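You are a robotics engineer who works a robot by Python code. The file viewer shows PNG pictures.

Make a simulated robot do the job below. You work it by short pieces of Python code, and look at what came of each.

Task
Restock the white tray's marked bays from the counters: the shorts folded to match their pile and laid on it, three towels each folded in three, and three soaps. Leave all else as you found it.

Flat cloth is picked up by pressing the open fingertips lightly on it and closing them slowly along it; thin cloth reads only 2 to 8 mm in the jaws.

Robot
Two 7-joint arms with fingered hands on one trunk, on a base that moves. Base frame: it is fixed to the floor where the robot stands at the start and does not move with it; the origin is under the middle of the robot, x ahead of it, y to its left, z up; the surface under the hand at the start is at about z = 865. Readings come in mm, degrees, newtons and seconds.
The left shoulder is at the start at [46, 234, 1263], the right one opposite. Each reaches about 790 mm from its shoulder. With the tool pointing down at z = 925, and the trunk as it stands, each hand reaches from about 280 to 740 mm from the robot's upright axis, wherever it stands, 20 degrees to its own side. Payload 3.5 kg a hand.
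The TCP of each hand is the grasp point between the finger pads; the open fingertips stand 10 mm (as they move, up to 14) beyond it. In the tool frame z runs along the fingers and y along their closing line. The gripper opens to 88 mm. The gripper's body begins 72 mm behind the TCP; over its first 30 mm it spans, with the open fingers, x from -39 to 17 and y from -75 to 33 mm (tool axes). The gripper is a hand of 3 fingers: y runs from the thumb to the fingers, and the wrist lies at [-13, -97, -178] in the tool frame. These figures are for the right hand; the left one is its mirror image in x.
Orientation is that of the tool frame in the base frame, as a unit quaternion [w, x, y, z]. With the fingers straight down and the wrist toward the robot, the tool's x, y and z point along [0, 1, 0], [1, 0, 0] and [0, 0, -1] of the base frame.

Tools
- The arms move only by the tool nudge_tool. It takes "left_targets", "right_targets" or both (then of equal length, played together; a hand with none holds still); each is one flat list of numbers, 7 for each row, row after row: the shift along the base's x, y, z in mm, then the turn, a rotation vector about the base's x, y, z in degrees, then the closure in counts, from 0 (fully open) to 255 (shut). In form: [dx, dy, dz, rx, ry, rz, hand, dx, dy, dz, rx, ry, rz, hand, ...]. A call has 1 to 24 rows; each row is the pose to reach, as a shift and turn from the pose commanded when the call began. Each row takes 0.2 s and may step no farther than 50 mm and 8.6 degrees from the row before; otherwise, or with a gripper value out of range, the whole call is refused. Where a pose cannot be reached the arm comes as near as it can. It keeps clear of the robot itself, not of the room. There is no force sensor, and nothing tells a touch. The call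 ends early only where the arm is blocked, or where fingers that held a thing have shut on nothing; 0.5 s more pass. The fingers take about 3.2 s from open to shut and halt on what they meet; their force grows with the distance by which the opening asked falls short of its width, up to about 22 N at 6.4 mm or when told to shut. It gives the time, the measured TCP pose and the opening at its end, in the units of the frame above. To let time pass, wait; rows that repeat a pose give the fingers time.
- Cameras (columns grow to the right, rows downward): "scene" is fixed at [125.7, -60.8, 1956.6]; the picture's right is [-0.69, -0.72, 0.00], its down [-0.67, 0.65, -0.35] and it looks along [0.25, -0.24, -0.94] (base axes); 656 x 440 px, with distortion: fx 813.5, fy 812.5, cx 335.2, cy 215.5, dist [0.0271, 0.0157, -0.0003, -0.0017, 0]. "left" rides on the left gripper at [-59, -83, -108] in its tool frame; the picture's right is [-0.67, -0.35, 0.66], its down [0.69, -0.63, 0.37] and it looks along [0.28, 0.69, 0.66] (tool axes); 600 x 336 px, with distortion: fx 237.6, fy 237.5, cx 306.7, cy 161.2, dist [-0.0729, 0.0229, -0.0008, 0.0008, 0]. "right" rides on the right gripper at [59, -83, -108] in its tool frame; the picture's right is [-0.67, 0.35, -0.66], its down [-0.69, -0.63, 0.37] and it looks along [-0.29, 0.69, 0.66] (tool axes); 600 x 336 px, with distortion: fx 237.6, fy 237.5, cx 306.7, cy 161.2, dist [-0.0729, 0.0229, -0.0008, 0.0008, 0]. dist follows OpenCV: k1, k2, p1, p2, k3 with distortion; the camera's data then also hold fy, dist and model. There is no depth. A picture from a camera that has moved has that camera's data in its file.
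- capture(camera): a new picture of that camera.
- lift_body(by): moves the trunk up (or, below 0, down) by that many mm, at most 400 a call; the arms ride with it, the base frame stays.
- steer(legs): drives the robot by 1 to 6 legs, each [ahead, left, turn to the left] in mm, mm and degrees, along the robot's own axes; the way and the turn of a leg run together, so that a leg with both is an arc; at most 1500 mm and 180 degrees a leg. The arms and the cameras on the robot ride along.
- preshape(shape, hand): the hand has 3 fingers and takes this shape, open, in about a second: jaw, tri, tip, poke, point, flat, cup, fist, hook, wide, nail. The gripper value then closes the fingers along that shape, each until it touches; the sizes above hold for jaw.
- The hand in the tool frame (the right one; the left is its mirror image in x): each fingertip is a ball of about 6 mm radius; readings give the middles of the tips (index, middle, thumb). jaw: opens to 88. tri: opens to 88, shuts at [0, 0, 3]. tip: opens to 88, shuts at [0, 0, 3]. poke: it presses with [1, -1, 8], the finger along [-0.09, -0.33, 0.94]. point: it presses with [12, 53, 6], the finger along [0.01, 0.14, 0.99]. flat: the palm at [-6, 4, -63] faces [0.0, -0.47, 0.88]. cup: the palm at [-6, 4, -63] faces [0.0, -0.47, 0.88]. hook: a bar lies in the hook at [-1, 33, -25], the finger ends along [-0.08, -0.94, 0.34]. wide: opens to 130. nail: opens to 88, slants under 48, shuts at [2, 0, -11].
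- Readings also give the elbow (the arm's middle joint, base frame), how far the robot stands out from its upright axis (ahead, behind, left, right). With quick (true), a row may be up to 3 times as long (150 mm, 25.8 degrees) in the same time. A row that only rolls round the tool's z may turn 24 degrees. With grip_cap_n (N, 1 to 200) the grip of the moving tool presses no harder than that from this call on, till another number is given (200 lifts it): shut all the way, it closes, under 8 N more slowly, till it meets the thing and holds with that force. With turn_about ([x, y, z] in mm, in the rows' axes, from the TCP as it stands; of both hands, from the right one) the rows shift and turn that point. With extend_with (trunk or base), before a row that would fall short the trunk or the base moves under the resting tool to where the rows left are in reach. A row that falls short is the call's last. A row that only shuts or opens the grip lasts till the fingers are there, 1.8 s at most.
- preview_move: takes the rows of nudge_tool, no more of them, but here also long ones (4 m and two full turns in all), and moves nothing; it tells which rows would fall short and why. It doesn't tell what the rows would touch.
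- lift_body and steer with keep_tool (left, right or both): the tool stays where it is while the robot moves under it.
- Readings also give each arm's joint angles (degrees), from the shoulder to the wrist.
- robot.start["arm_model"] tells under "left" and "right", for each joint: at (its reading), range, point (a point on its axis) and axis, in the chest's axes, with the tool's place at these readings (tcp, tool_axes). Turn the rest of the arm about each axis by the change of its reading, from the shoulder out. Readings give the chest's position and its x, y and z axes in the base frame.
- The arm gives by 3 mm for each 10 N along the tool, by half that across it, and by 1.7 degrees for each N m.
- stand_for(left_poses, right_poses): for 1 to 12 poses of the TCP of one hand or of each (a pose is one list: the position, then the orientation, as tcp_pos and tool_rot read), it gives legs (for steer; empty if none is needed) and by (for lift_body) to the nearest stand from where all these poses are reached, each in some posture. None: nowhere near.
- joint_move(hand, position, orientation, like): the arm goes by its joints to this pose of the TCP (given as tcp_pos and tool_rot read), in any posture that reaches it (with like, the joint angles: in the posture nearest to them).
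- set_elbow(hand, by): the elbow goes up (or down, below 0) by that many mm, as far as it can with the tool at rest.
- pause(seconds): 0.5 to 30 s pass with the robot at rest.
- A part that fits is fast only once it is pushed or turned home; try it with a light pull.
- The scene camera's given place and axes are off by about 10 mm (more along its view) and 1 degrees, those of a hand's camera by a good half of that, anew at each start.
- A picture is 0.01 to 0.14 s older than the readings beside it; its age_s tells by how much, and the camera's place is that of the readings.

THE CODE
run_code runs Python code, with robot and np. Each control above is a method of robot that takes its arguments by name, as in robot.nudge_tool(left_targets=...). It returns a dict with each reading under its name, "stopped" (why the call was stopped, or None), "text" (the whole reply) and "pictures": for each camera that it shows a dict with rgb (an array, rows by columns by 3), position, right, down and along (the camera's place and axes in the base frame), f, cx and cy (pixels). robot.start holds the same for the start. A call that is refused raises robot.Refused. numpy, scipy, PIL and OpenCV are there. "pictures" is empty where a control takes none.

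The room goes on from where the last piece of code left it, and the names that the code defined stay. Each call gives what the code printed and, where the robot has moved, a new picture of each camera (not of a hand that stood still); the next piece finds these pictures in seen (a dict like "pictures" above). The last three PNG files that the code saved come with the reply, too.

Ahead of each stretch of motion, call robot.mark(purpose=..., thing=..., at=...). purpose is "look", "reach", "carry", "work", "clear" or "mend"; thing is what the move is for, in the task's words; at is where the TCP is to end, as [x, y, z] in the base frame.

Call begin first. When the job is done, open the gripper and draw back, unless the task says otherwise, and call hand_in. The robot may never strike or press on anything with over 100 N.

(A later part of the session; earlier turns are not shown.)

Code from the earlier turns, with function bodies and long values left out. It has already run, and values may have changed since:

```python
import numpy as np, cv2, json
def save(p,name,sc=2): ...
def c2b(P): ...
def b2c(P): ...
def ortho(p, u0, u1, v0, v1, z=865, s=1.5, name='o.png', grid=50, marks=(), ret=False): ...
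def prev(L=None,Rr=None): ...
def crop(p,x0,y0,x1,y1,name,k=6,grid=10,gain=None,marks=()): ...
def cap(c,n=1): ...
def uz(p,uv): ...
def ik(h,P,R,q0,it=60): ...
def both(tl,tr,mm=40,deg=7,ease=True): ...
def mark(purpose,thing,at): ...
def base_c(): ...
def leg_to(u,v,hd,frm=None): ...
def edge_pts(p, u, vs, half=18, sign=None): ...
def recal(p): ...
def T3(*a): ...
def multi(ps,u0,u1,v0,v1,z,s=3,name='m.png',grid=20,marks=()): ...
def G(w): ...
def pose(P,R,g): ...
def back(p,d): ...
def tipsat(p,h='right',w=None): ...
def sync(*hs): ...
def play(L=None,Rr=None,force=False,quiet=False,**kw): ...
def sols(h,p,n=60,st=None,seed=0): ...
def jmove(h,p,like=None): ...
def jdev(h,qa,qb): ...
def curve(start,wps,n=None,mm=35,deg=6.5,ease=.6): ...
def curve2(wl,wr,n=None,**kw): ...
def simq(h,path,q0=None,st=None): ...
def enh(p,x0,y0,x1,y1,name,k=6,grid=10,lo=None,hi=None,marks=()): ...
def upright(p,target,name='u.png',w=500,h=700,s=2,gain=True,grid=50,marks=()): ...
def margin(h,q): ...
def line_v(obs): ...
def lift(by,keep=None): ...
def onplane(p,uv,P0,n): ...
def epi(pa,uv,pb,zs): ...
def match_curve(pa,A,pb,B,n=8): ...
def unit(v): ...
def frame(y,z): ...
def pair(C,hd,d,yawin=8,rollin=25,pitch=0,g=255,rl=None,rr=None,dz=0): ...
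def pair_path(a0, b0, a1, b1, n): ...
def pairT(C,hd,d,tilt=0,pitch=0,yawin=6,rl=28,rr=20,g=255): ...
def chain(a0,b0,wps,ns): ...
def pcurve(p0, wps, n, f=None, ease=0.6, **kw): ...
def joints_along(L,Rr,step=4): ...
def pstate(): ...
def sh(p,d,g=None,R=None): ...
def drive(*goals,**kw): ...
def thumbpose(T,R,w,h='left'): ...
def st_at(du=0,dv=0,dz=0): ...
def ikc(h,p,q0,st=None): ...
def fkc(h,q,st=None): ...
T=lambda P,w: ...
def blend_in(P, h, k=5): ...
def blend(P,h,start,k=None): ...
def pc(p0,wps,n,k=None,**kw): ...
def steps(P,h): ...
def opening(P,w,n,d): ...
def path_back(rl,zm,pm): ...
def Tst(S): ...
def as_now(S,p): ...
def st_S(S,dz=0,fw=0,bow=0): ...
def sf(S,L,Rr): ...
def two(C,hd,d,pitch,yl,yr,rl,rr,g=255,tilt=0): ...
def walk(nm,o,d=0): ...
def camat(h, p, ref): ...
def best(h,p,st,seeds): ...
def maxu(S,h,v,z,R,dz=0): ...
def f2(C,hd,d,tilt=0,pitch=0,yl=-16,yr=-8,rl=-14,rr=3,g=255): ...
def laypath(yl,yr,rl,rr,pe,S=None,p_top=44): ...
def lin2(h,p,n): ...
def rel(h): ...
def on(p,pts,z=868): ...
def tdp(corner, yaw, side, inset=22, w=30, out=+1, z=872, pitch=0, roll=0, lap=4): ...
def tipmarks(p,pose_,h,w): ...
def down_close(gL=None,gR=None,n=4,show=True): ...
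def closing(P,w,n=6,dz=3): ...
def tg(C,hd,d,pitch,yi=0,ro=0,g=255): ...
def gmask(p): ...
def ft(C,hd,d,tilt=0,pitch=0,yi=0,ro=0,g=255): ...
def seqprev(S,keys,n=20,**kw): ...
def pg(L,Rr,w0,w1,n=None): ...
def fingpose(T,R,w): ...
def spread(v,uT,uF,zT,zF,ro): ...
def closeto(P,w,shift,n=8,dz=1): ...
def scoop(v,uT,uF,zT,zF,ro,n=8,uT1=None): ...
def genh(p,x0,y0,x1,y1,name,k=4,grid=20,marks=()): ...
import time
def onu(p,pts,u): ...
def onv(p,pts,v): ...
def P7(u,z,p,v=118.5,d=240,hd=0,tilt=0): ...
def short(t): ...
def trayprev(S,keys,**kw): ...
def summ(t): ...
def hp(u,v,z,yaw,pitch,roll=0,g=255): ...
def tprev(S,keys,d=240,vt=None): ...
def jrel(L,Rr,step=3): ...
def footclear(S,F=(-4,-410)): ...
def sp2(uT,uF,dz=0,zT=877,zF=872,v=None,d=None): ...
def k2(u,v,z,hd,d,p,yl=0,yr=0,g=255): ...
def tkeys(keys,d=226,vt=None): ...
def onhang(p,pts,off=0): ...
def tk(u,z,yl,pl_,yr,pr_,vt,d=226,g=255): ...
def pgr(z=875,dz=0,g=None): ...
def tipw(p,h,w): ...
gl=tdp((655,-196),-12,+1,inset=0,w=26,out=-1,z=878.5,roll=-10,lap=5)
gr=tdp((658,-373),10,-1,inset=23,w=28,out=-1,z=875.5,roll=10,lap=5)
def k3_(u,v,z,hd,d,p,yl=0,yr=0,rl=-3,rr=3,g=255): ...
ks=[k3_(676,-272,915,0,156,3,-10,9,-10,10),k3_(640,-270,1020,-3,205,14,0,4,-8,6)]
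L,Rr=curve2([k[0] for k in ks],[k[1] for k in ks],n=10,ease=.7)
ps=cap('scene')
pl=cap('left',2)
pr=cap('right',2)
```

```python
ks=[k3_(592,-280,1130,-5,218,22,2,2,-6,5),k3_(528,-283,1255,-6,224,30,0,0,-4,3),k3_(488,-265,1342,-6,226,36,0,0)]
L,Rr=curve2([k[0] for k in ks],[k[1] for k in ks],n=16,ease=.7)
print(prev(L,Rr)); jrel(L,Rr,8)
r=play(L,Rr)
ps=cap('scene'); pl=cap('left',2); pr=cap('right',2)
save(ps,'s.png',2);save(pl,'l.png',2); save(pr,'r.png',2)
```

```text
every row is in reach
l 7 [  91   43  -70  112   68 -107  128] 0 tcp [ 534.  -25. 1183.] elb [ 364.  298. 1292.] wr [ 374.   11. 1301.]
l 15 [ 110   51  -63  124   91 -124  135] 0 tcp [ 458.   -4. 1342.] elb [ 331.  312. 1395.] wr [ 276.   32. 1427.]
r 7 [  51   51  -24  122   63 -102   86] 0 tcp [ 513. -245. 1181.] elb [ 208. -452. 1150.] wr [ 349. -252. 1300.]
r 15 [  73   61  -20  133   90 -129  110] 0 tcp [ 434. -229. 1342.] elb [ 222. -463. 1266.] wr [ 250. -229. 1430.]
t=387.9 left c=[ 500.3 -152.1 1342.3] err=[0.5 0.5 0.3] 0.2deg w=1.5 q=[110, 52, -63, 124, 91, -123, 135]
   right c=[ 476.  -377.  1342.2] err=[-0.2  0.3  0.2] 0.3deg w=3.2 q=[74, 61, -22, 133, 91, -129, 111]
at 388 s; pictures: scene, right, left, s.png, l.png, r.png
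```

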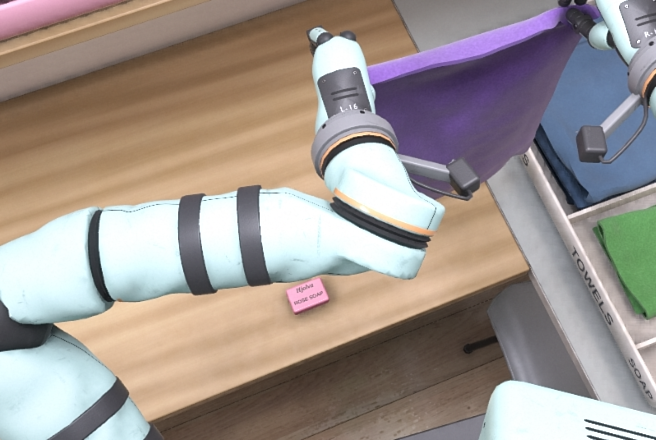

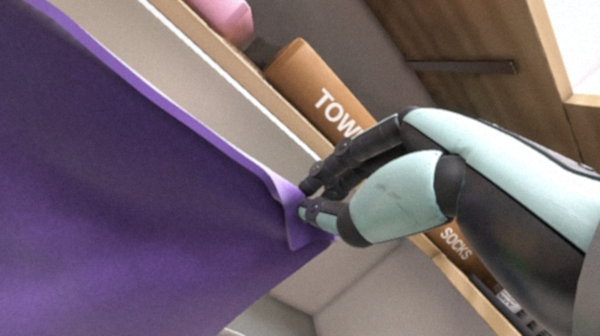

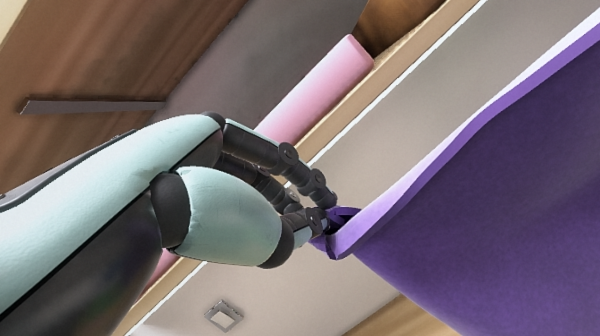

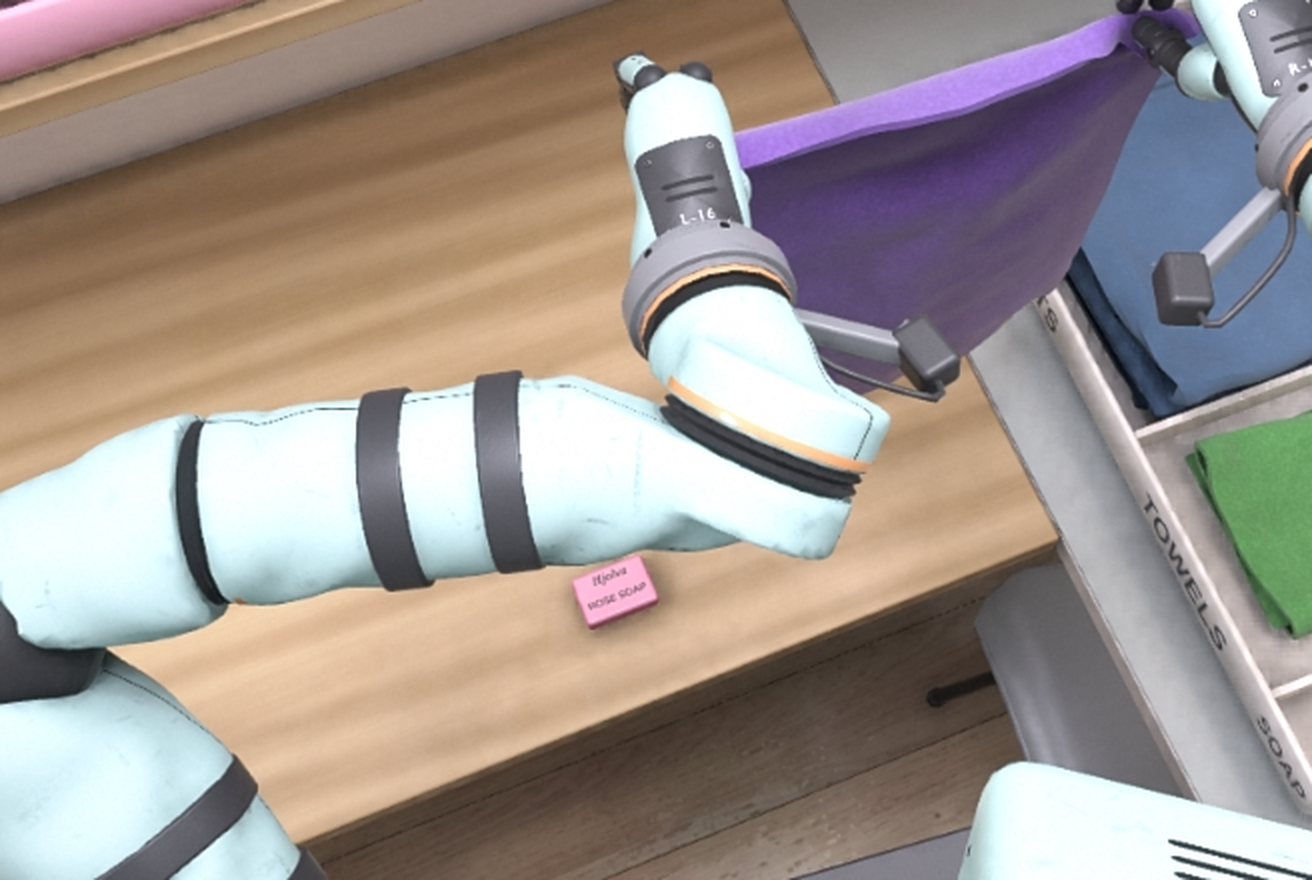

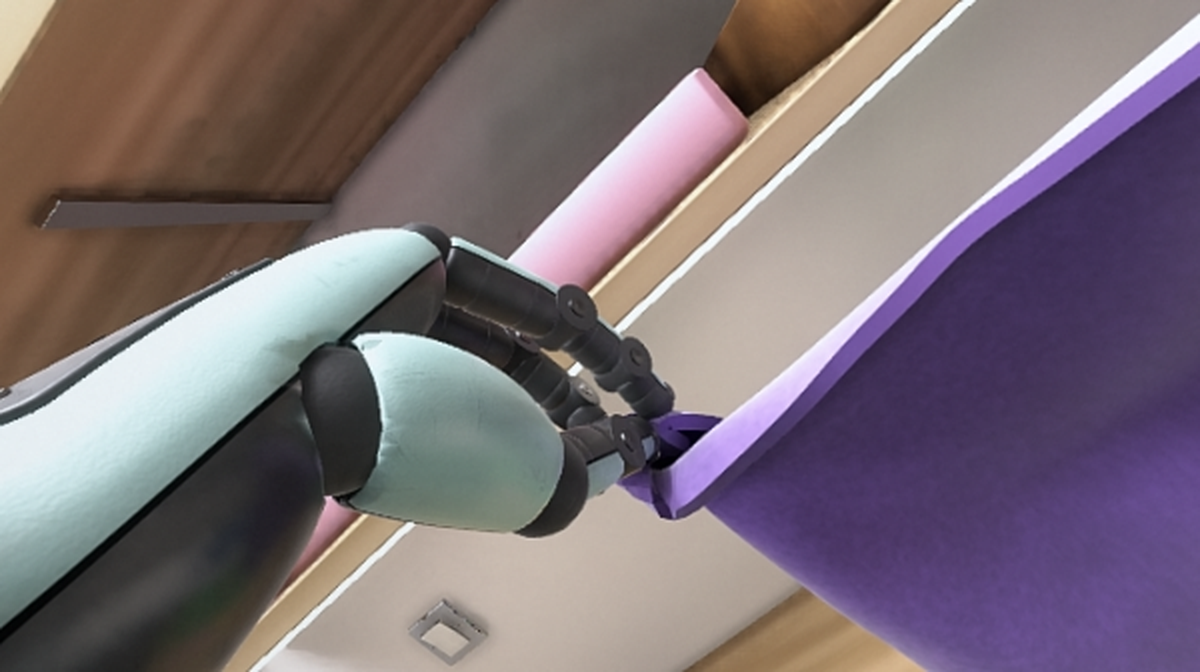

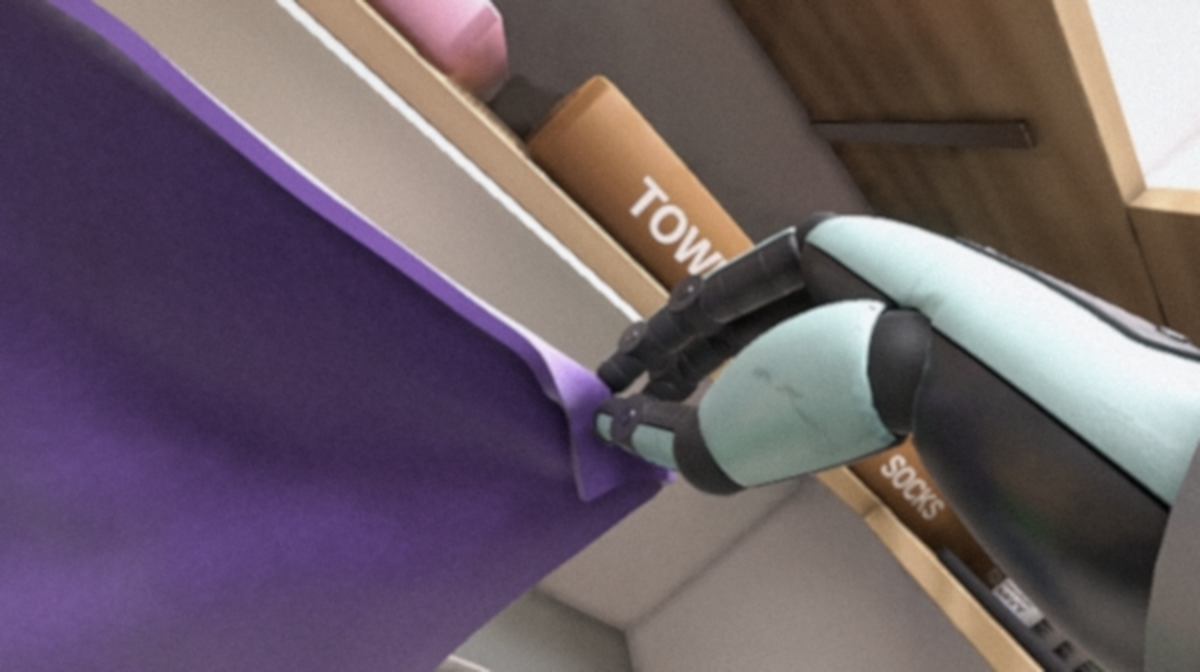

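```python
for off in(0,10,20,30):
    print(off,onhang(ps,[(1065/2,280/2),(1000/2,335/2),(960/2,358/2),(865/2,390/2)],off).tolist())
for z in(870,890,910,930): print(z,on(ps,[(1065/2,280/2),(1000/2,335/2),(865/2,390/2)],z=z).round().tolist())
crop(ps,380,80,580,230,'a.png',k=6)
```

```text
0 [[-136.0, -274.0], [-107.0, -336.0], [-83.0, -359.0], [-19.0, -372.0]]
10 [[-146.0, -298.0], [-115.0, -362.0], [-91.0, -385.0], [-25.0, -399.0]]
20 [[-155.0, -322.0], [-124.0, -388.0], [-99.0, -411.0], [-31.0, -425.0]]
30 [[-165.0, -346.0], [-132.0, -413.0], [-107.0, -438.0], [-38.0, -452.0]]
870 [[547.0, -486.0, 870.0], [524.0, -421.0, 870.0], [521.0, -311.0, 870.0]]
890 [[540.0, -478.0, 890.0], [517.0, -414.0, 890.0], [514.0, -305.0, 890.0]]
910 [[532.0, -469.0, 910.0], [510.0, -406.0, 910.0], [507.0, -300.0, 910.0]]
930 [[525.0, -460.0, 930.0], [503.0, -399.0, 930.0], [500.0, -294.0, 930.0]]
at 388 s; pictures: a.png
```

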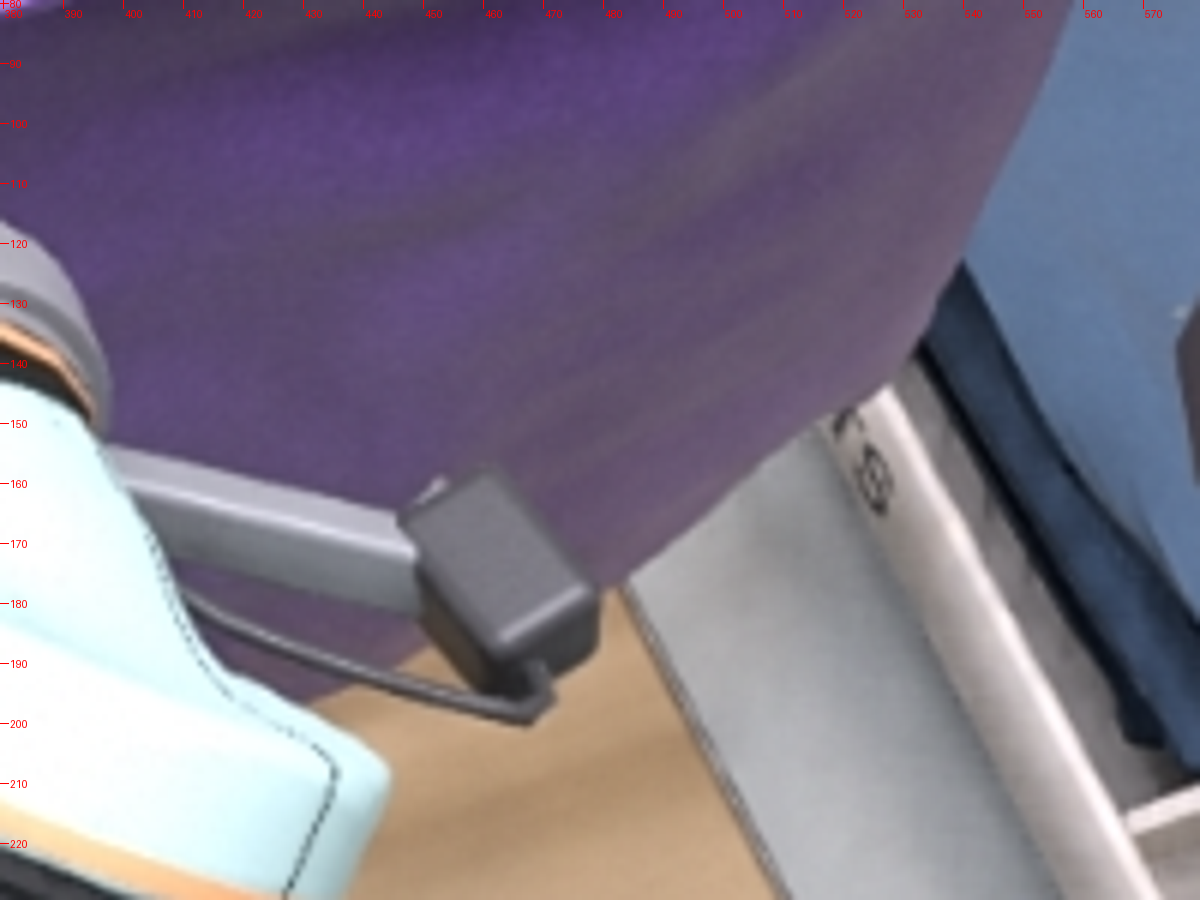

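```python
mark('carry','purple towel',c2b([415,45,1342]))
r=drive((-38,115,0))
ks=[k3_(385,95,1345,0,228,30),k3_(345,118,1325,0,228,20)]
def kt(u,v,z,hd,d,p,tilt=0,yl=0,yr=0,rl=-3,rr=3,g=255): return two((u,v,z),hd,d,p,yl,yr,rl,rr,g,tilt)
ks=[kt(385,90,1346,0,228,30,-3),kt(343,118,1325,0,228,20,-5)]
L,Rr=curve2([k[0] for k in ks],[k[1] for k in ks],n=10,ease=.8)
print(prev(L,Rr)); jrel(L,Rr,5)
ps=cap('scene');save(ps,'s.png',2)
```

```text
drive [[-93.0, 259.0, 6.0]] -> [-36.4 112.7  -0.1] None
t=391.1 left c=[ 418.9  156.7 1342.4] err=[0. 0. 0.] 0.0deg w=1.5 q=[110, 52, -63, 124, 90, -123, 135]
   right c=[ 417.9  -69.3 1342.3] err=[0. 0. 0.] 0.0deg w=3.2 q=[74, 61, -22, 133, 91, -128, 111]
every row is in reach
l 4 [ 111   61  -59  129  102 -121  132] 0 tcp [ 423.   89. 1352.] elb [ 265.  389. 1407.] wr [ 250.  106. 1453.]
l 9 [ 113   69  -56  133  117 -119  130] 0 tcp [ 379.  119. 1335.] elb [ 234.  420. 1416.] wr [ 225.  138. 1470.]
r 4 [  88   61  -34  134  106 -136  128] 0 tcp [ 421. -137. 1340.] elb [ 277. -415. 1323.] wr [ 248. -154. 1442.]
r 9 [  99   61  -43  135  122 -136  140] 0 tcp [ 379. -108. 1315.] elb [ 274. -399. 1366.] wr [ 227. -128. 1448.]
at 391 s; pictures: scene, right, left, s.png
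```

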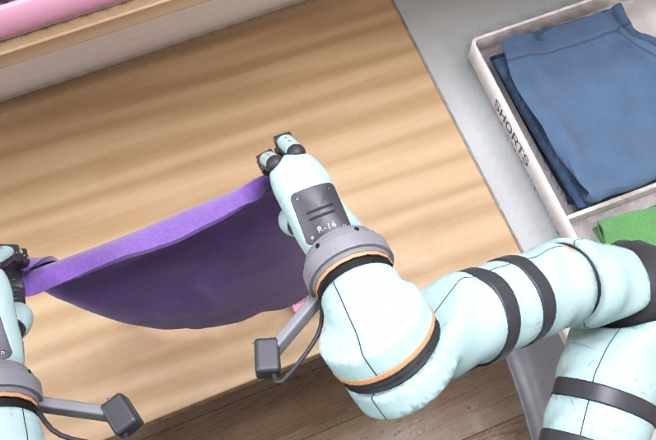

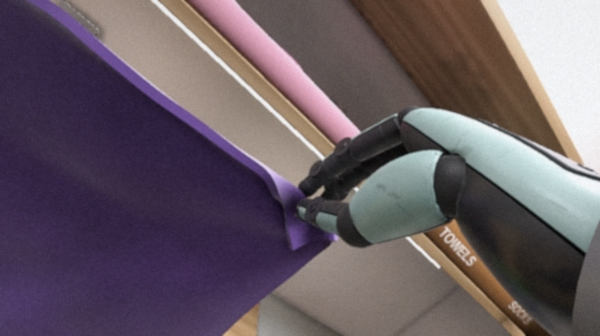

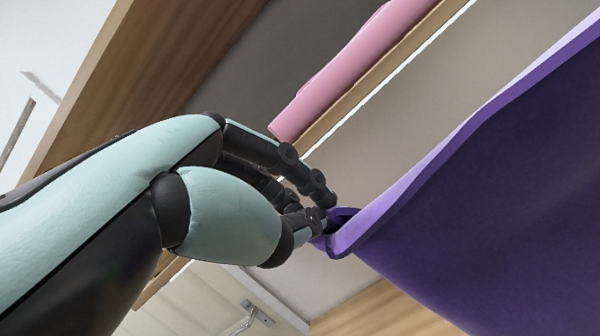

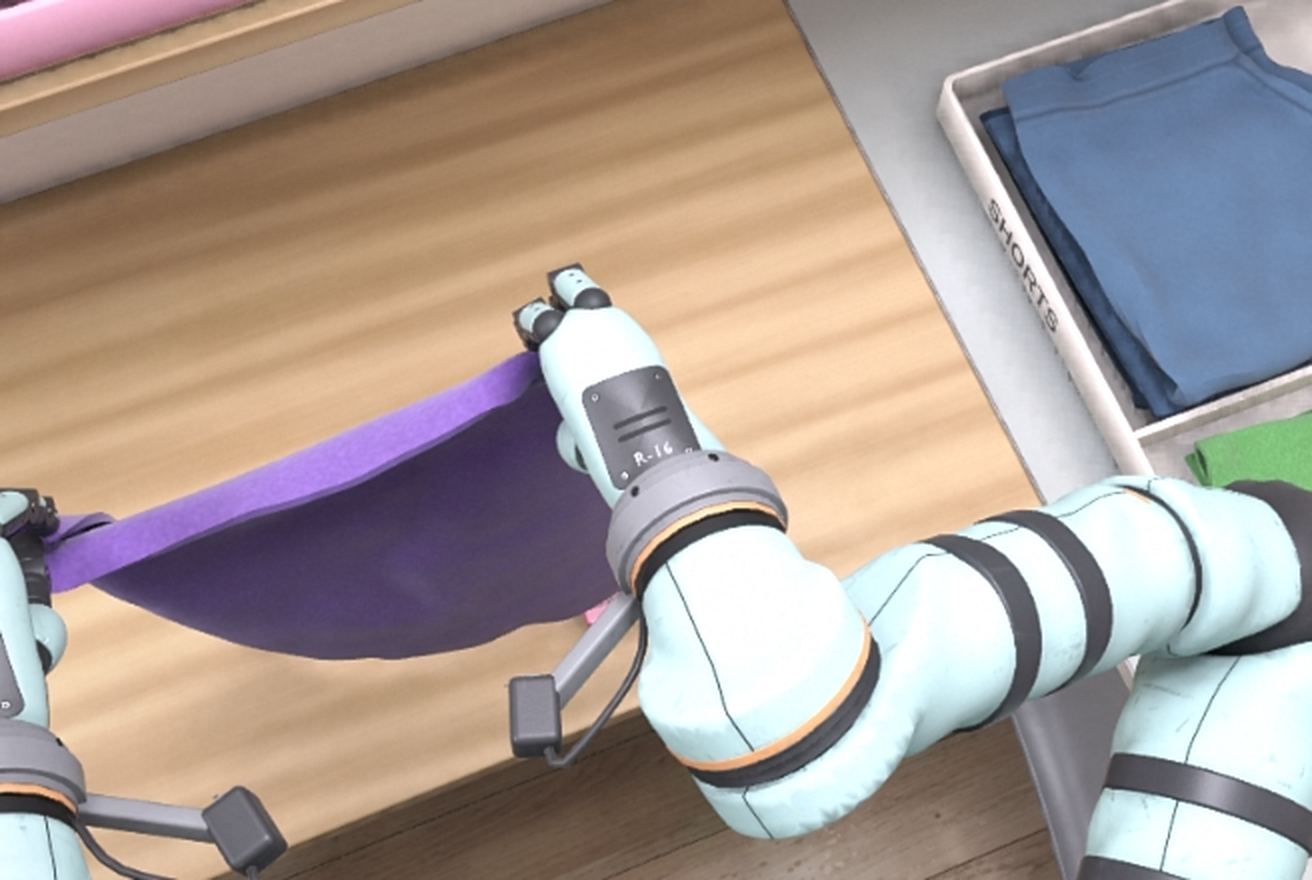

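```python
for yl in(20,35,50,65):
  for p,rl in((20,-3),(8,-3),(20,-20),(5,-20)):
    ks=[kt(385,90,1346,0,230,28,-3,yl=yl/2),kt(345,120,1322,0,232,p,-5,yl=yl,rl=rl)]
    L,Rr=curve2([k[0] for k in ks],[k[1] for k in ks]);print(yl,p,rl,len(L),summ(prev(L,Rr)),simq('left',L)[-1][0].astype(int))
```

```text
20 20 -3 5 OK [ 129   63  -75  129  130 -133  158]
20 8 -3 6 OK [ 126   64  -72  121  137 -130  149]
20 20 -20 6 OK [ 121   69  -67  135  120 -124  164]
20 5 -20 8 OK [ 115   72  -60  127  127 -117  149]
35 20 -3 7 OK [ 142   56  -91  122  140 -134  171]
35 8 -3 8 OK [ 136   59  -84  117  145 -134  165]
35 20 -20 8 OK [ 155   61 -106  131  122 -108  171]
35 5 -20 9 OK [ 127   67  -73  125  134 -124  169]
50 20 -3 9 OK [ 157   46 -112  114  146 -123  171]
50 8 -3 10 OK [ 148   53 -101  111  152 -129  171]
50 20 -20 10 l 10-10 joint 1, 7 at its end (1 is  [ 169   47 -123  122  133  -99  171]
50 5 -20 11 OK [ 155   60 -107  121  136 -108  171]
65 20 -3 12 OK [ 165   34 -126  105  158 -120  171]
65 8 -3 12 OK [ 159   43 -119  103  160 -122  171]
65 20 -20 12 l 10-12 joint 1, 7 at its end (1 is  [ 169   36 -130  109  148 -105  171]
65 5 -20 13 OK [ 169   47 -126  114  146  -99  171]
at 394 s; pictures: scene
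```

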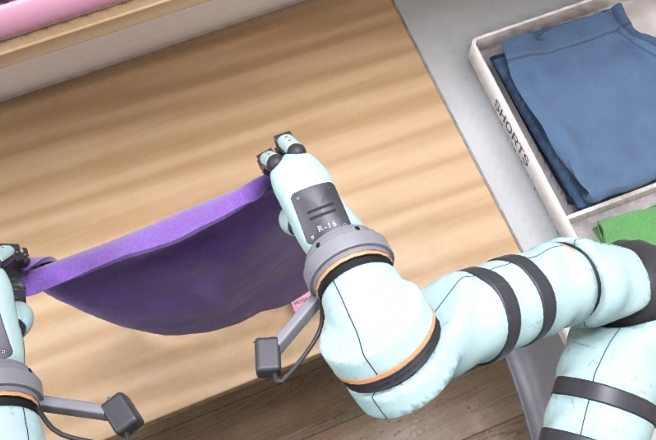

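```python
ks=[kt(385,92,1346,0,230,27,-3,yl=12),kt(338,124,1326,0,232,14,-5,yl=26)]
L,Rr=curve2([k[0] for k in ks],[k[1] for k in ks],n=11,ease=.8)
mark('work','purple towel',c2b([338,124,1326]))
r=play(L,Rr)
time.sleep(1.5)
ps=cap('scene'); pl=cap('left',2); pr=cap('right',2)
save(ps,'s.png',2);save(pl,'l.png',2); save(pr,'r.png',2)
```

```text
t=397.5 left c=[ 338.5  239.2 1335.8] err=[ 0.5 -0.4 -0.3] 0.2deg w=0.0 q=[137, 63, -83, 124, 136, -128, 156]
   right c=[ 337.3    8.5 1315.4] err=[-0.7  0.1 -0.5] 0.4deg w=2.8 q=[103, 61, -45, 132, 127, -135, 140]
at 399 s; pictures: scene, right, left, s.png, l.png, r.png
```

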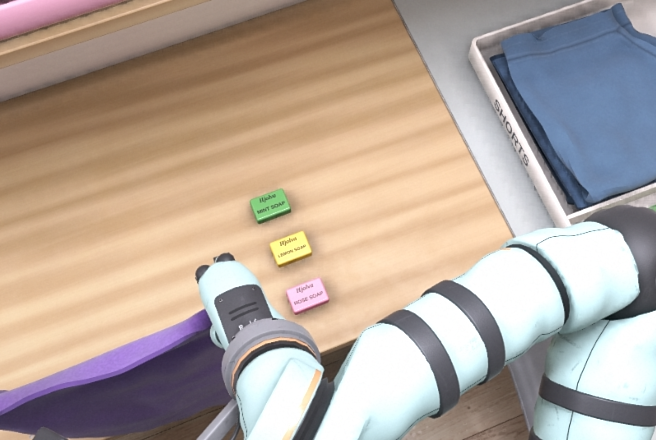

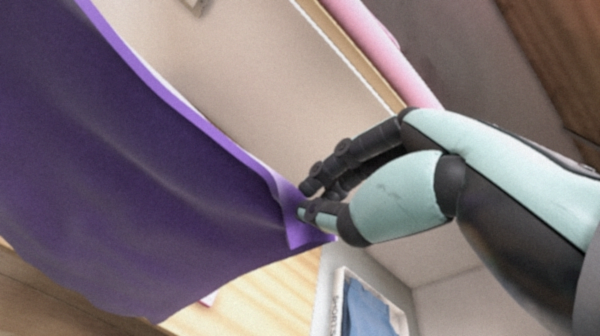

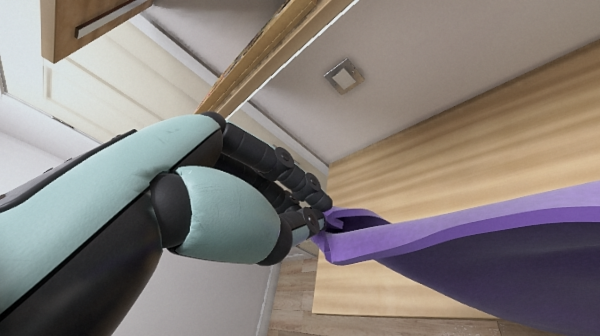

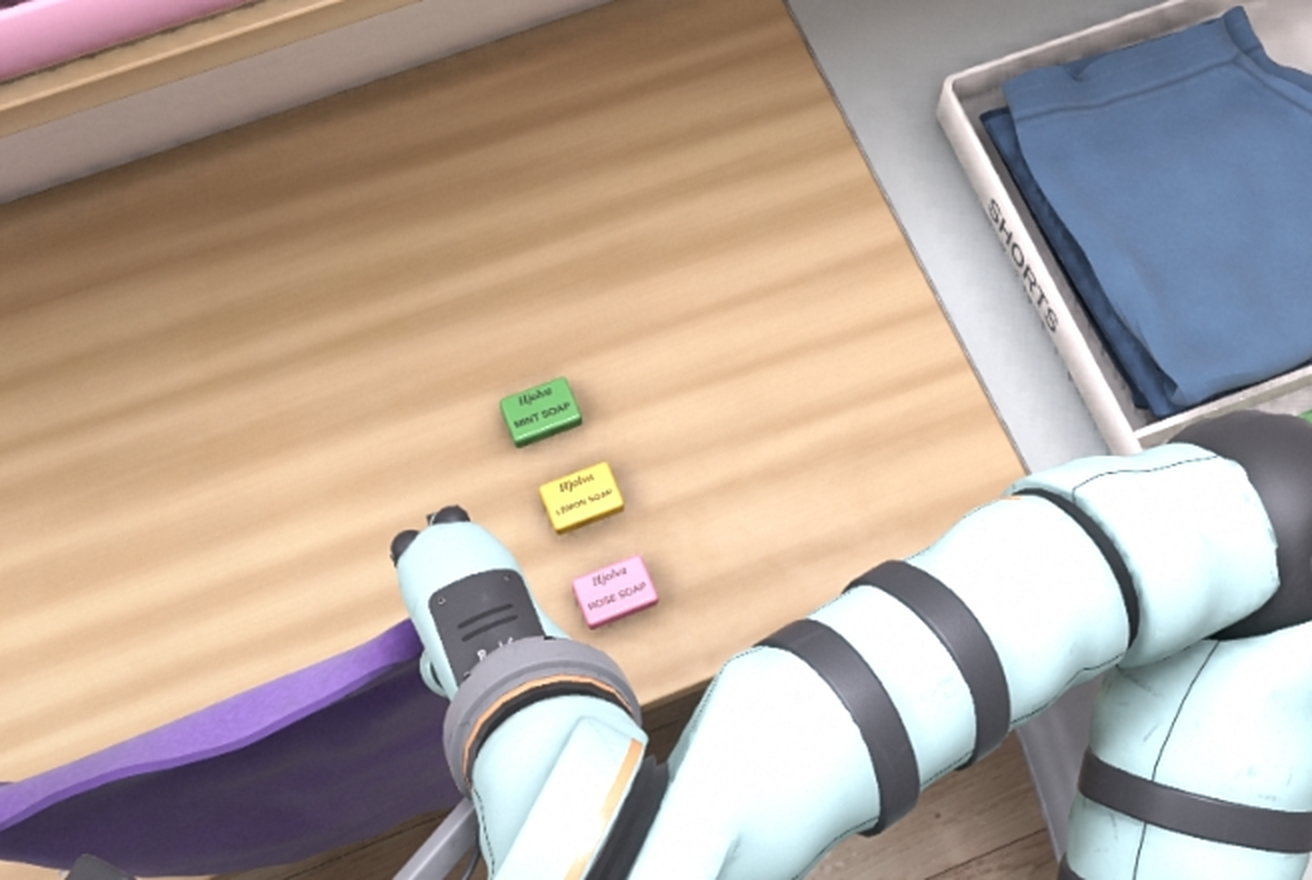

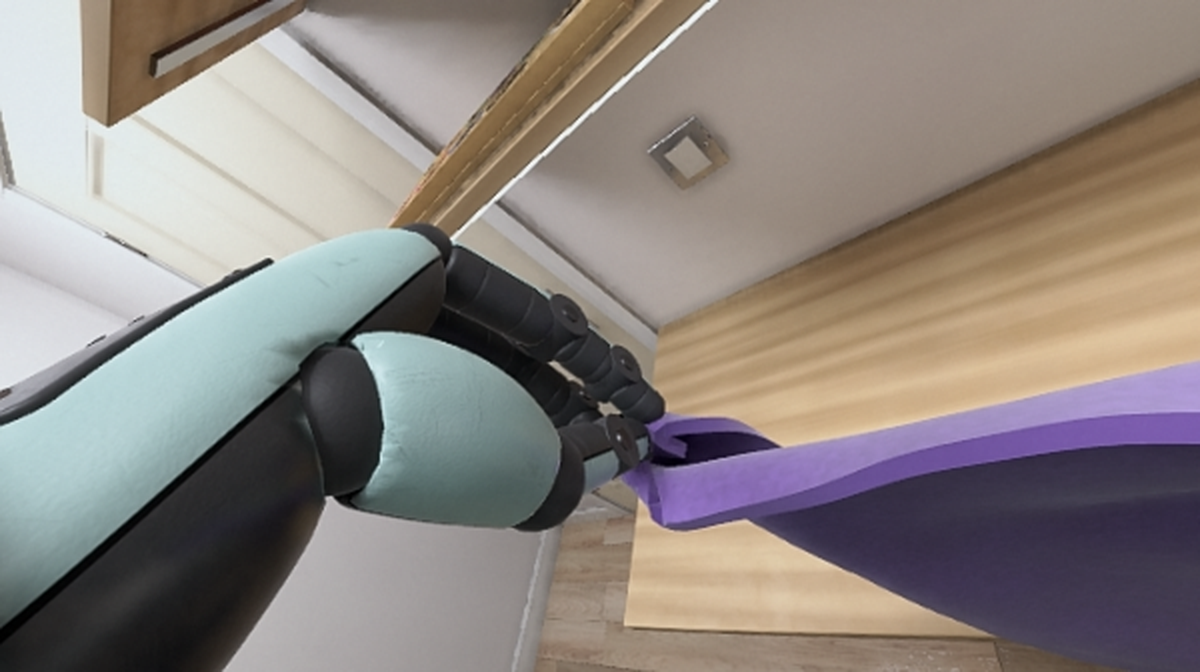

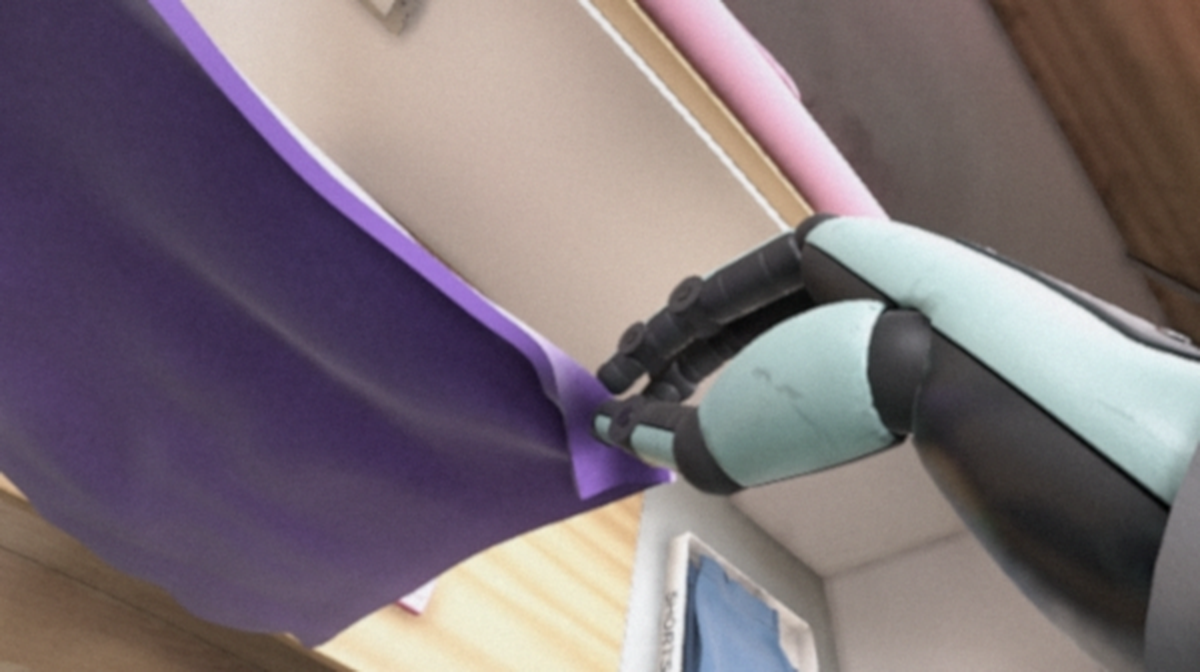

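```python
print(b2c(pl['position']),b2c(pr['position']))
for z in(880,900,920):
    print(z,'R',on(pr,[(310/2,647/2),(280/2,633/2),(190/2,612/2),(150/2,582/2),(45/2,520/2),(1/2,475/2)],z=z).round().tolist())
    print(z,'S',on(ps,[(455/2,810/2),(380/2,835/2),(260/2,870/2),(170/2,877/2),(70/2,860/2),(1/2,833/2)],z=z).round().tolist())
for u in(335,345,360):
    print(u,'L',onu(pl,[(750/2,520/2),(830/2,565/2),(900/2,600/2),(980/2,635/2),(1060/2,670/2)],u).round().tolist())
    print(u,'S',onu(ps,[(260/2,870/2),(170/2,877/2),(70/2,860/2),(1/2,833/2)],u).round().tolist())
    print(u,'Rside',onu(pr,[(660/2,487/2),(560/2,520/2),(470/2,558/2),(400/2,598/2),(310/2,647/2)],u).round().tolist())
```

```text
[ 282.1  156.  1418.3] [ 232.9   67.4 1396.7]
880 R [[361.0, -36.0, 880.0], [359.0, -9.0, 880.0], [345.0, 58.0, 880.0], [349.0, 94.0, 880.0], [354.0, 176.0, 880.0], [365.0, 218.0, 880.0]]
880 S [[344.0, 63.0, 880.0], [347.0, 113.0, 880.0], [355.0, 192.0, 880.0], [372.0, 246.0, 880.0], [406.0, 303.0, 880.0], [440.0, 340.0, 880.0]]
900 R [[356.0, -32.0, 900.0], [354.0, -6.0, 900.0], [340.0, 58.0, 900.0], [345.0, 93.0, 900.0], [349.0, 171.0, 900.0], [360.0, 212.0, 900.0]]
900 S [[340.0, 62.0, 900.0], [343.0, 111.0, 900.0], [351.0, 188.0, 900.0], [368.0, 241.0, 900.0], [402.0, 297.0, 900.0], [434.0, 333.0, 900.0]]
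920 R [[351.0, -28.0, 920.0], [350.0, -3.0, 920.0], [336.0, 58.0, 920.0], [340.0, 92.0, 920.0], [345.0, 167.0, 920.0], [355.0, 206.0, 920.0]]
920 S [[337.0, 60.0, 920.0], [339.0, 109.0, 920.0], [347.0, 184.0, 920.0], [364.0, 237.0, 920.0], [397.0, 291.0, 920.0], [429.0, 327.0, 920.0]]
335 L [[335.0, 238.0, 1279.0], [335.0, 236.0, 1223.0], [335.0, 231.0, 1161.0], [335.0, 219.0, 1077.0], [335.0, 201.0, 965.0]]
335 S [[335.0, 173.0, 980.0], [335.0, 205.0, 1054.0], [335.0, 218.0, 1171.0], [335.0, 217.0, 1259.0]]
335 Rside [[335.0, -21.0, 1303.0], [335.0, -14.0, 1259.0], [335.0, -11.0, 1200.0], [335.0, -13.0, 1128.0], [335.0, -16.0, 984.0]]
345 L [[345.0, 253.0, 1252.0], [345.0, 251.0, 1186.0], [345.0, 245.0, 1113.0], [345.0, 230.0, 1012.0], [345.0, 210.0, 879.0]]
345 S [[345.0, 182.0, 930.0], [345.0, 216.0, 1007.0], [345.0, 230.0, 1130.0], [345.0, 228.0, 1223.0]]
345 Rside [[345.0, -30.0, 1294.0], [345.0, -22.0, 1245.0], [345.0, -18.0, 1181.0], [345.0, -21.0, 1101.0], [345.0, -24.0, 943.0]]
360 L [[360.0, 276.0, 1213.0], [360.0, 274.0, 1130.0], [360.0, 266.0, 1040.0], [360.0, 248.0, 916.0], [360.0, 223.0, 751.0]]
360 S [[360.0, 197.0, 854.0], [360.0, 233.0, 937.0], [360.0, 248.0, 1069.0], [360.0, 246.0, 1169.0]]
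360 Rside [[360.0, -42.0, 1280.0], [360.0, -34.0, 1225.0], [360.0, -30.0, 1152.0], [360.0, -32.0, 1062.0], [360.0, -36.0, 882.0]]
at 399 s; pictures: none, as the robot has not moved
```

```python
VC=120
d1=[kt(320,VC,1312,7,232,10,-5,yl=22,yr=-5),kt(319,VC,1266,7,232,10,-5,yl=22,yr=-5)]
d2=[kt(400,VC,1256,2,232,18,-5,yl=26),kt(452,VC,1238,0,232,22,-5,yl=26),kt(540,VC,1158,-1,232,28,-4,yl=27),kt(612,VC,1076,-2,232,30,-3,yl=28),kt(672,VC,990,-3,232,30,-2,yl=26),kt(692,VC,915,-4,232,28,0,yl=22)]
L,Rr=curve2([k[0] for k in d1],[k[1] for k in d1],n=8,ease=.8);print(summ(prev(L,Rr)))
L2,R2=curve2([k[0] for k in d1+d2],[k[1] for k in d1+d2]);print(len(L2),summ(prev(L2,R2)));jrel(L2,R2,4)
```

```text
OK
21 OK
l 3 [ 137   60  -87  134  137 -123  168] 0 tcp [ 342.  122. 1275.] elb [ 213.  357. 1491.] wr [ 216.   76. 1431.]
l 7 [ 116   54  -86  118  105 -124  156] 0 tcp [ 485.  123. 1250.] elb [ 282.  352. 1416.] wr [ 336.   72. 1377.]
l 11 [  97   42  -90   97   71 -110  145] 0 tcp [ 602.  123. 1141.] elb [ 331.  323. 1313.] wr [ 441.   67. 1244.]
l 15 [ 87  26 -96  62  49 -80 132] 0 tcp [ 697.  123. 1025.] elb [ 345.  261. 1234.] wr [ 532.   70. 1129.]
l 19 [  78    7 -102   21   40  -47  117] 0 tcp [734. 123. 930.] elb [ 323.  181. 1157.] wr [ 568.   85. 1043.]
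l 20 [  77    5 -112   16   46  -42  118] 5 tcp [737. 123. 915.] elb [ 317.  176. 1146.] wr [ 567.   97. 1027.]
r 3 [  91   60  -44  138  120 -132  138] 0 tcp [ 371. -107. 1254.] elb [ 281. -405. 1332.] wr [ 241. -131. 1408.]
r 7 [  69   45  -37  123   78 -126  112] 0 tcp [ 498. -108. 1222.] elb [ 304. -375. 1207.] wr [ 343. -126. 1344.]
r 11 [ 60  39 -45 104  40 -92  93] 0 tcp [ 602. -108. 1120.] elb [ 294. -360. 1148.] wr [ 431. -121. 1231.]
r 15 [ 61  30 -54  74  20 -63  91] 0 tcp [ 687. -109. 1015.] elb [ 304. -315. 1130.] wr [ 514. -117. 1125.]
r 19 [ 62  19 -60  46   8 -44  94] 0 tcp [ 718. -108.  929.] elb [ 307. -257. 1113.] wr [ 546. -118. 1033.]
r 20 [ 63  16 -60  41   6 -41  95] 0 tcp [ 720. -108.  915.] elb [ 309. -241. 1114.] wr [ 549. -109. 1028.]
at 400 s; pictures: scene
```

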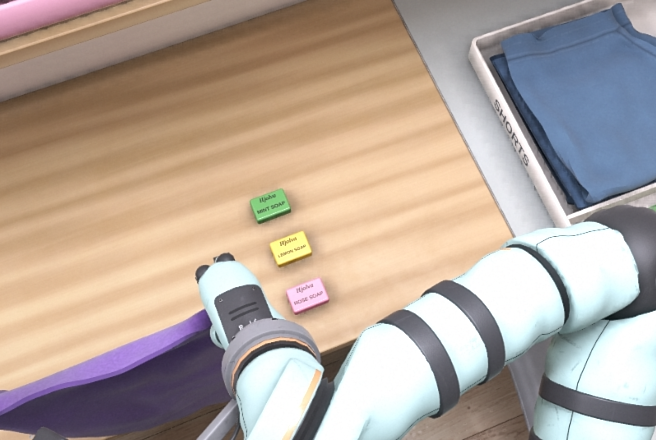

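```python
ks=d1+d2[:3]
L,Rr=curve2([k[0] for k in ks],[k[1] for k in ks],n=19,ease=.6)
mark('work','purple towel',c2b([692,VC,915]))
r=play(L,Rr)
ps=cap('scene'); pl=cap('left',2); pr=cap('right',2)
save(ps,'s.png',2);save(pl,'l.png',2); save(pr,'r.png',2)
```

```text
t=404.1 left c=[ 542.2  234.9 1166.4] err=[ 0.2 -0.8  0.3] 0.3deg w=0.0 q=[107, 45, -96, 104, 79, -110, 150]
   right c=[ 537.3    4.1 1148.8] err=[-0.7 -0.2 -1.1] 0.3deg w=2.5 q=[62, 42, -44, 112, 49, -102, 98]
at 404 s; pictures: scene, right, left, s.png, l.png, r.png
```

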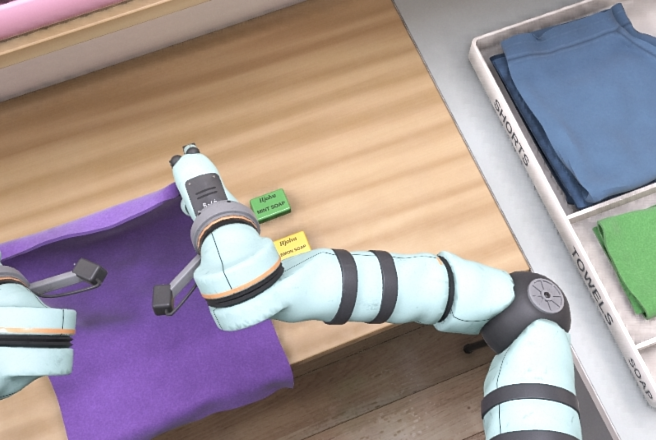

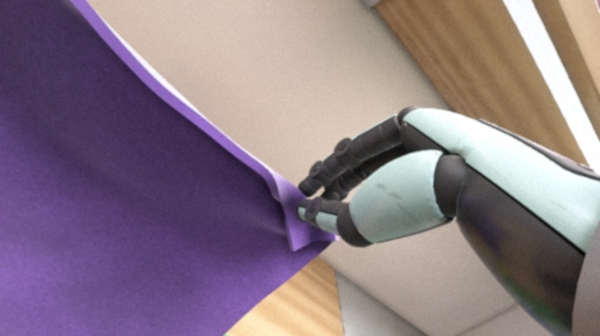

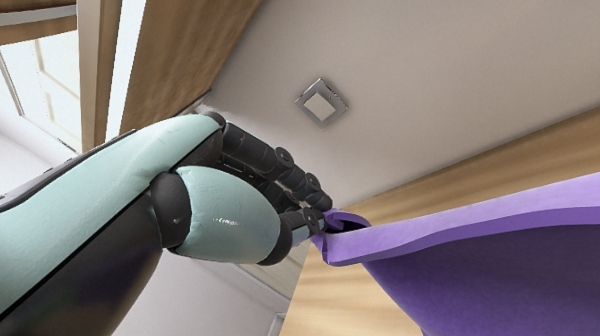

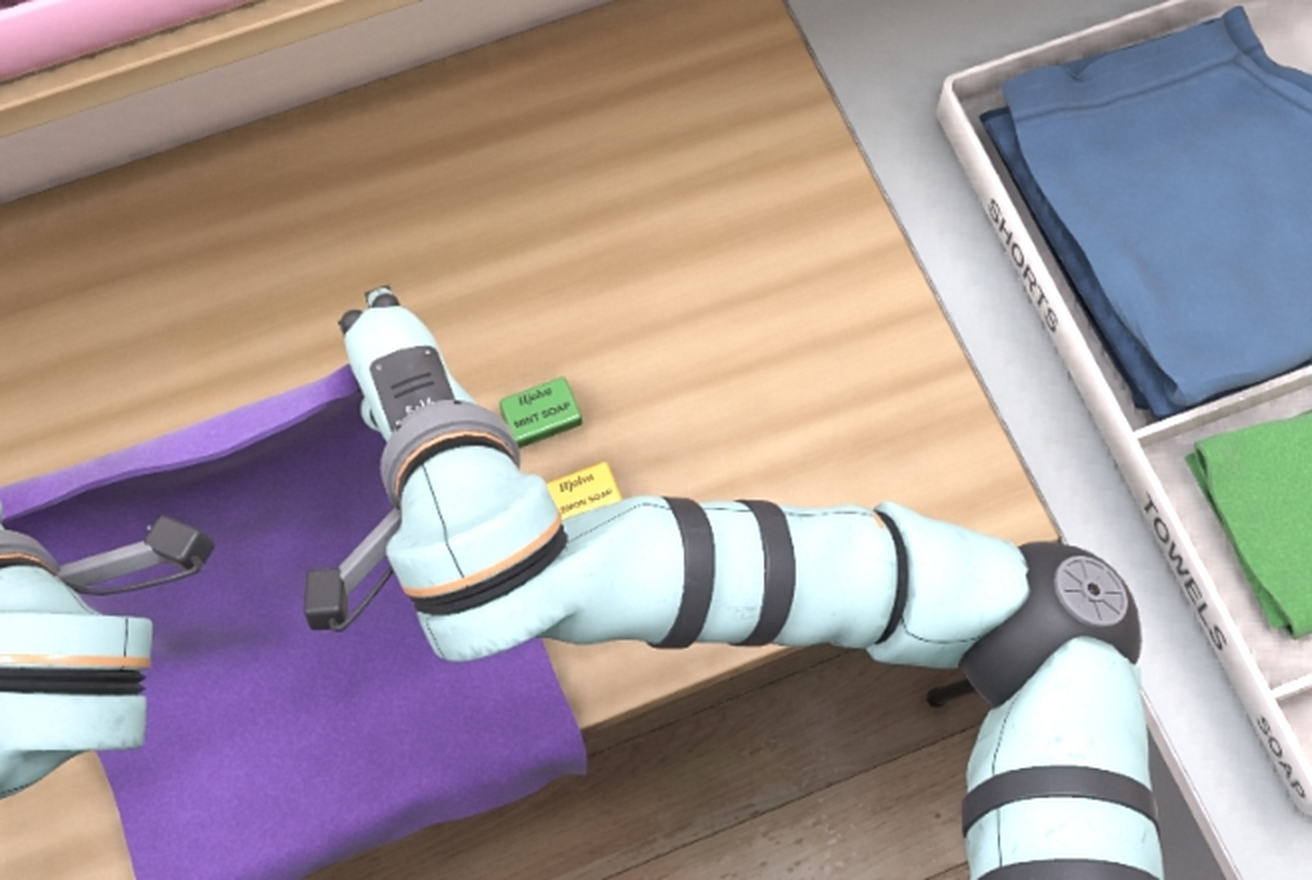

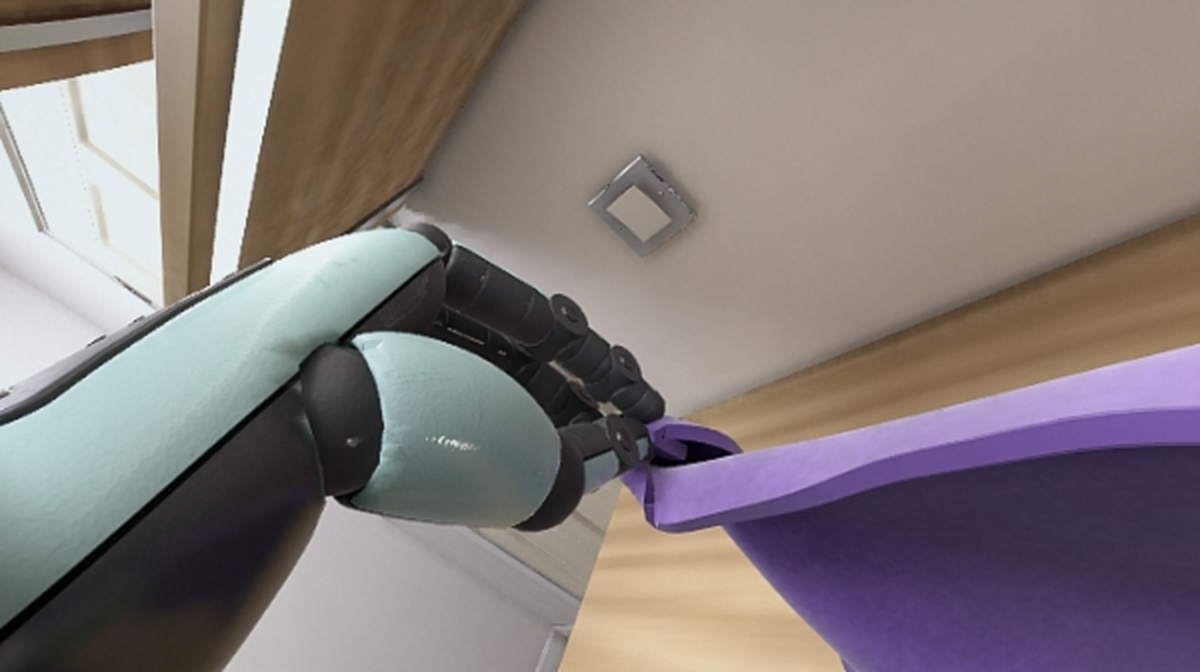

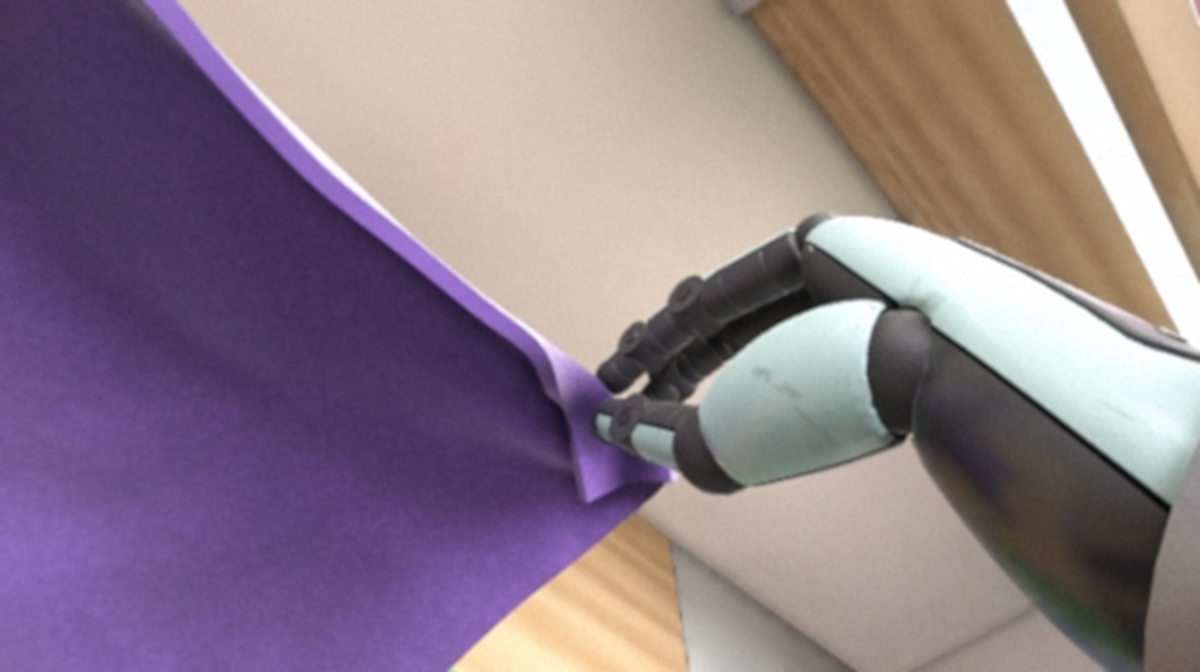

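```python
ks=d2[3:]
L,Rr=curve2([k[0] for k in ks],[k[1] for k in ks],n=14,ease=.7)
r=play(L,Rr)
ps=cap('scene'); pl=cap('left',2); pr=cap('right',2)
ortho(ps,300,800,-120,340,z=870,s=2,name='a.png',grid=20);save(pl,'l.png',2); save(pr,'r.png',2)
```

```text
Traceback (most recent call last):
  File "code209", line 4, in <module>
    r=play(L,Rr)
  File "code21", line 11, in play
    if not t.startswith('every row'): raise RuntimeError('NOT MOVED: '+t)
                                      ^^^^^^^^^^^^^^^^^^^^^^^^^^^^^^^^^^^
RuntimeError: NOT MOVED: left hand would fall short: row 14 (row 14: the arm is stretched; short by 4.0 mm and 0.0 degrees; the last pose is in reach with the trunk moved by -100.0 mm; with extend_with the robot looks for a place from which the rows are in reach)
at 405 s; pictures: scene
```

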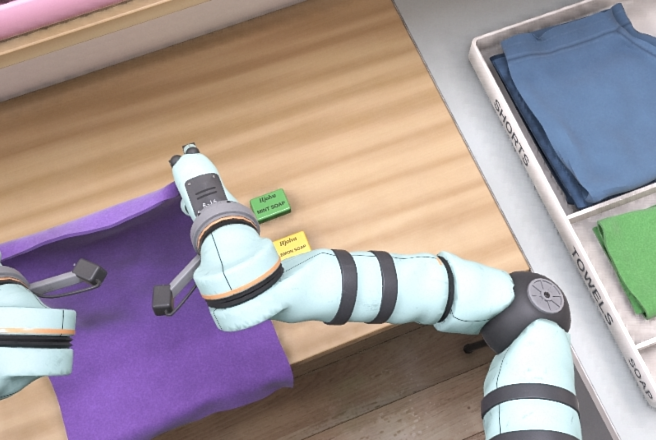

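```python
ks=d2[3:5]+[kt(690,VC,922,-2,232,24,0,yl=18)]
L,Rr=curve2([k[0] for k in ks],[k[1] for k in ks],n=14,ease=.7)
r=play(L,Rr)
ps=cap('scene'); pl=cap('left',2); pr=cap('right',2)
ortho(ps,300,800,-120,340,z=870,s=2,name='a.png',grid=20);save(pl,'l.png',2); save(pr,'r.png',2)
```

```text
t=409.0 left c=[694.7 235.5 922.4] err=[ 0.6 -0.5  0.4] 0.2deg w=0.0 q=[80, 13, -104, 31, 45, -46, 115]
   right c=[685.9   4.1 921. ] err=[-0.  0. -1.] 0.4deg w=2.5 q=[65, 19, -62, 44, 17, -41, 87]
at 409 s; pictures: scene, right, left, a.png, l.png, r.png
```

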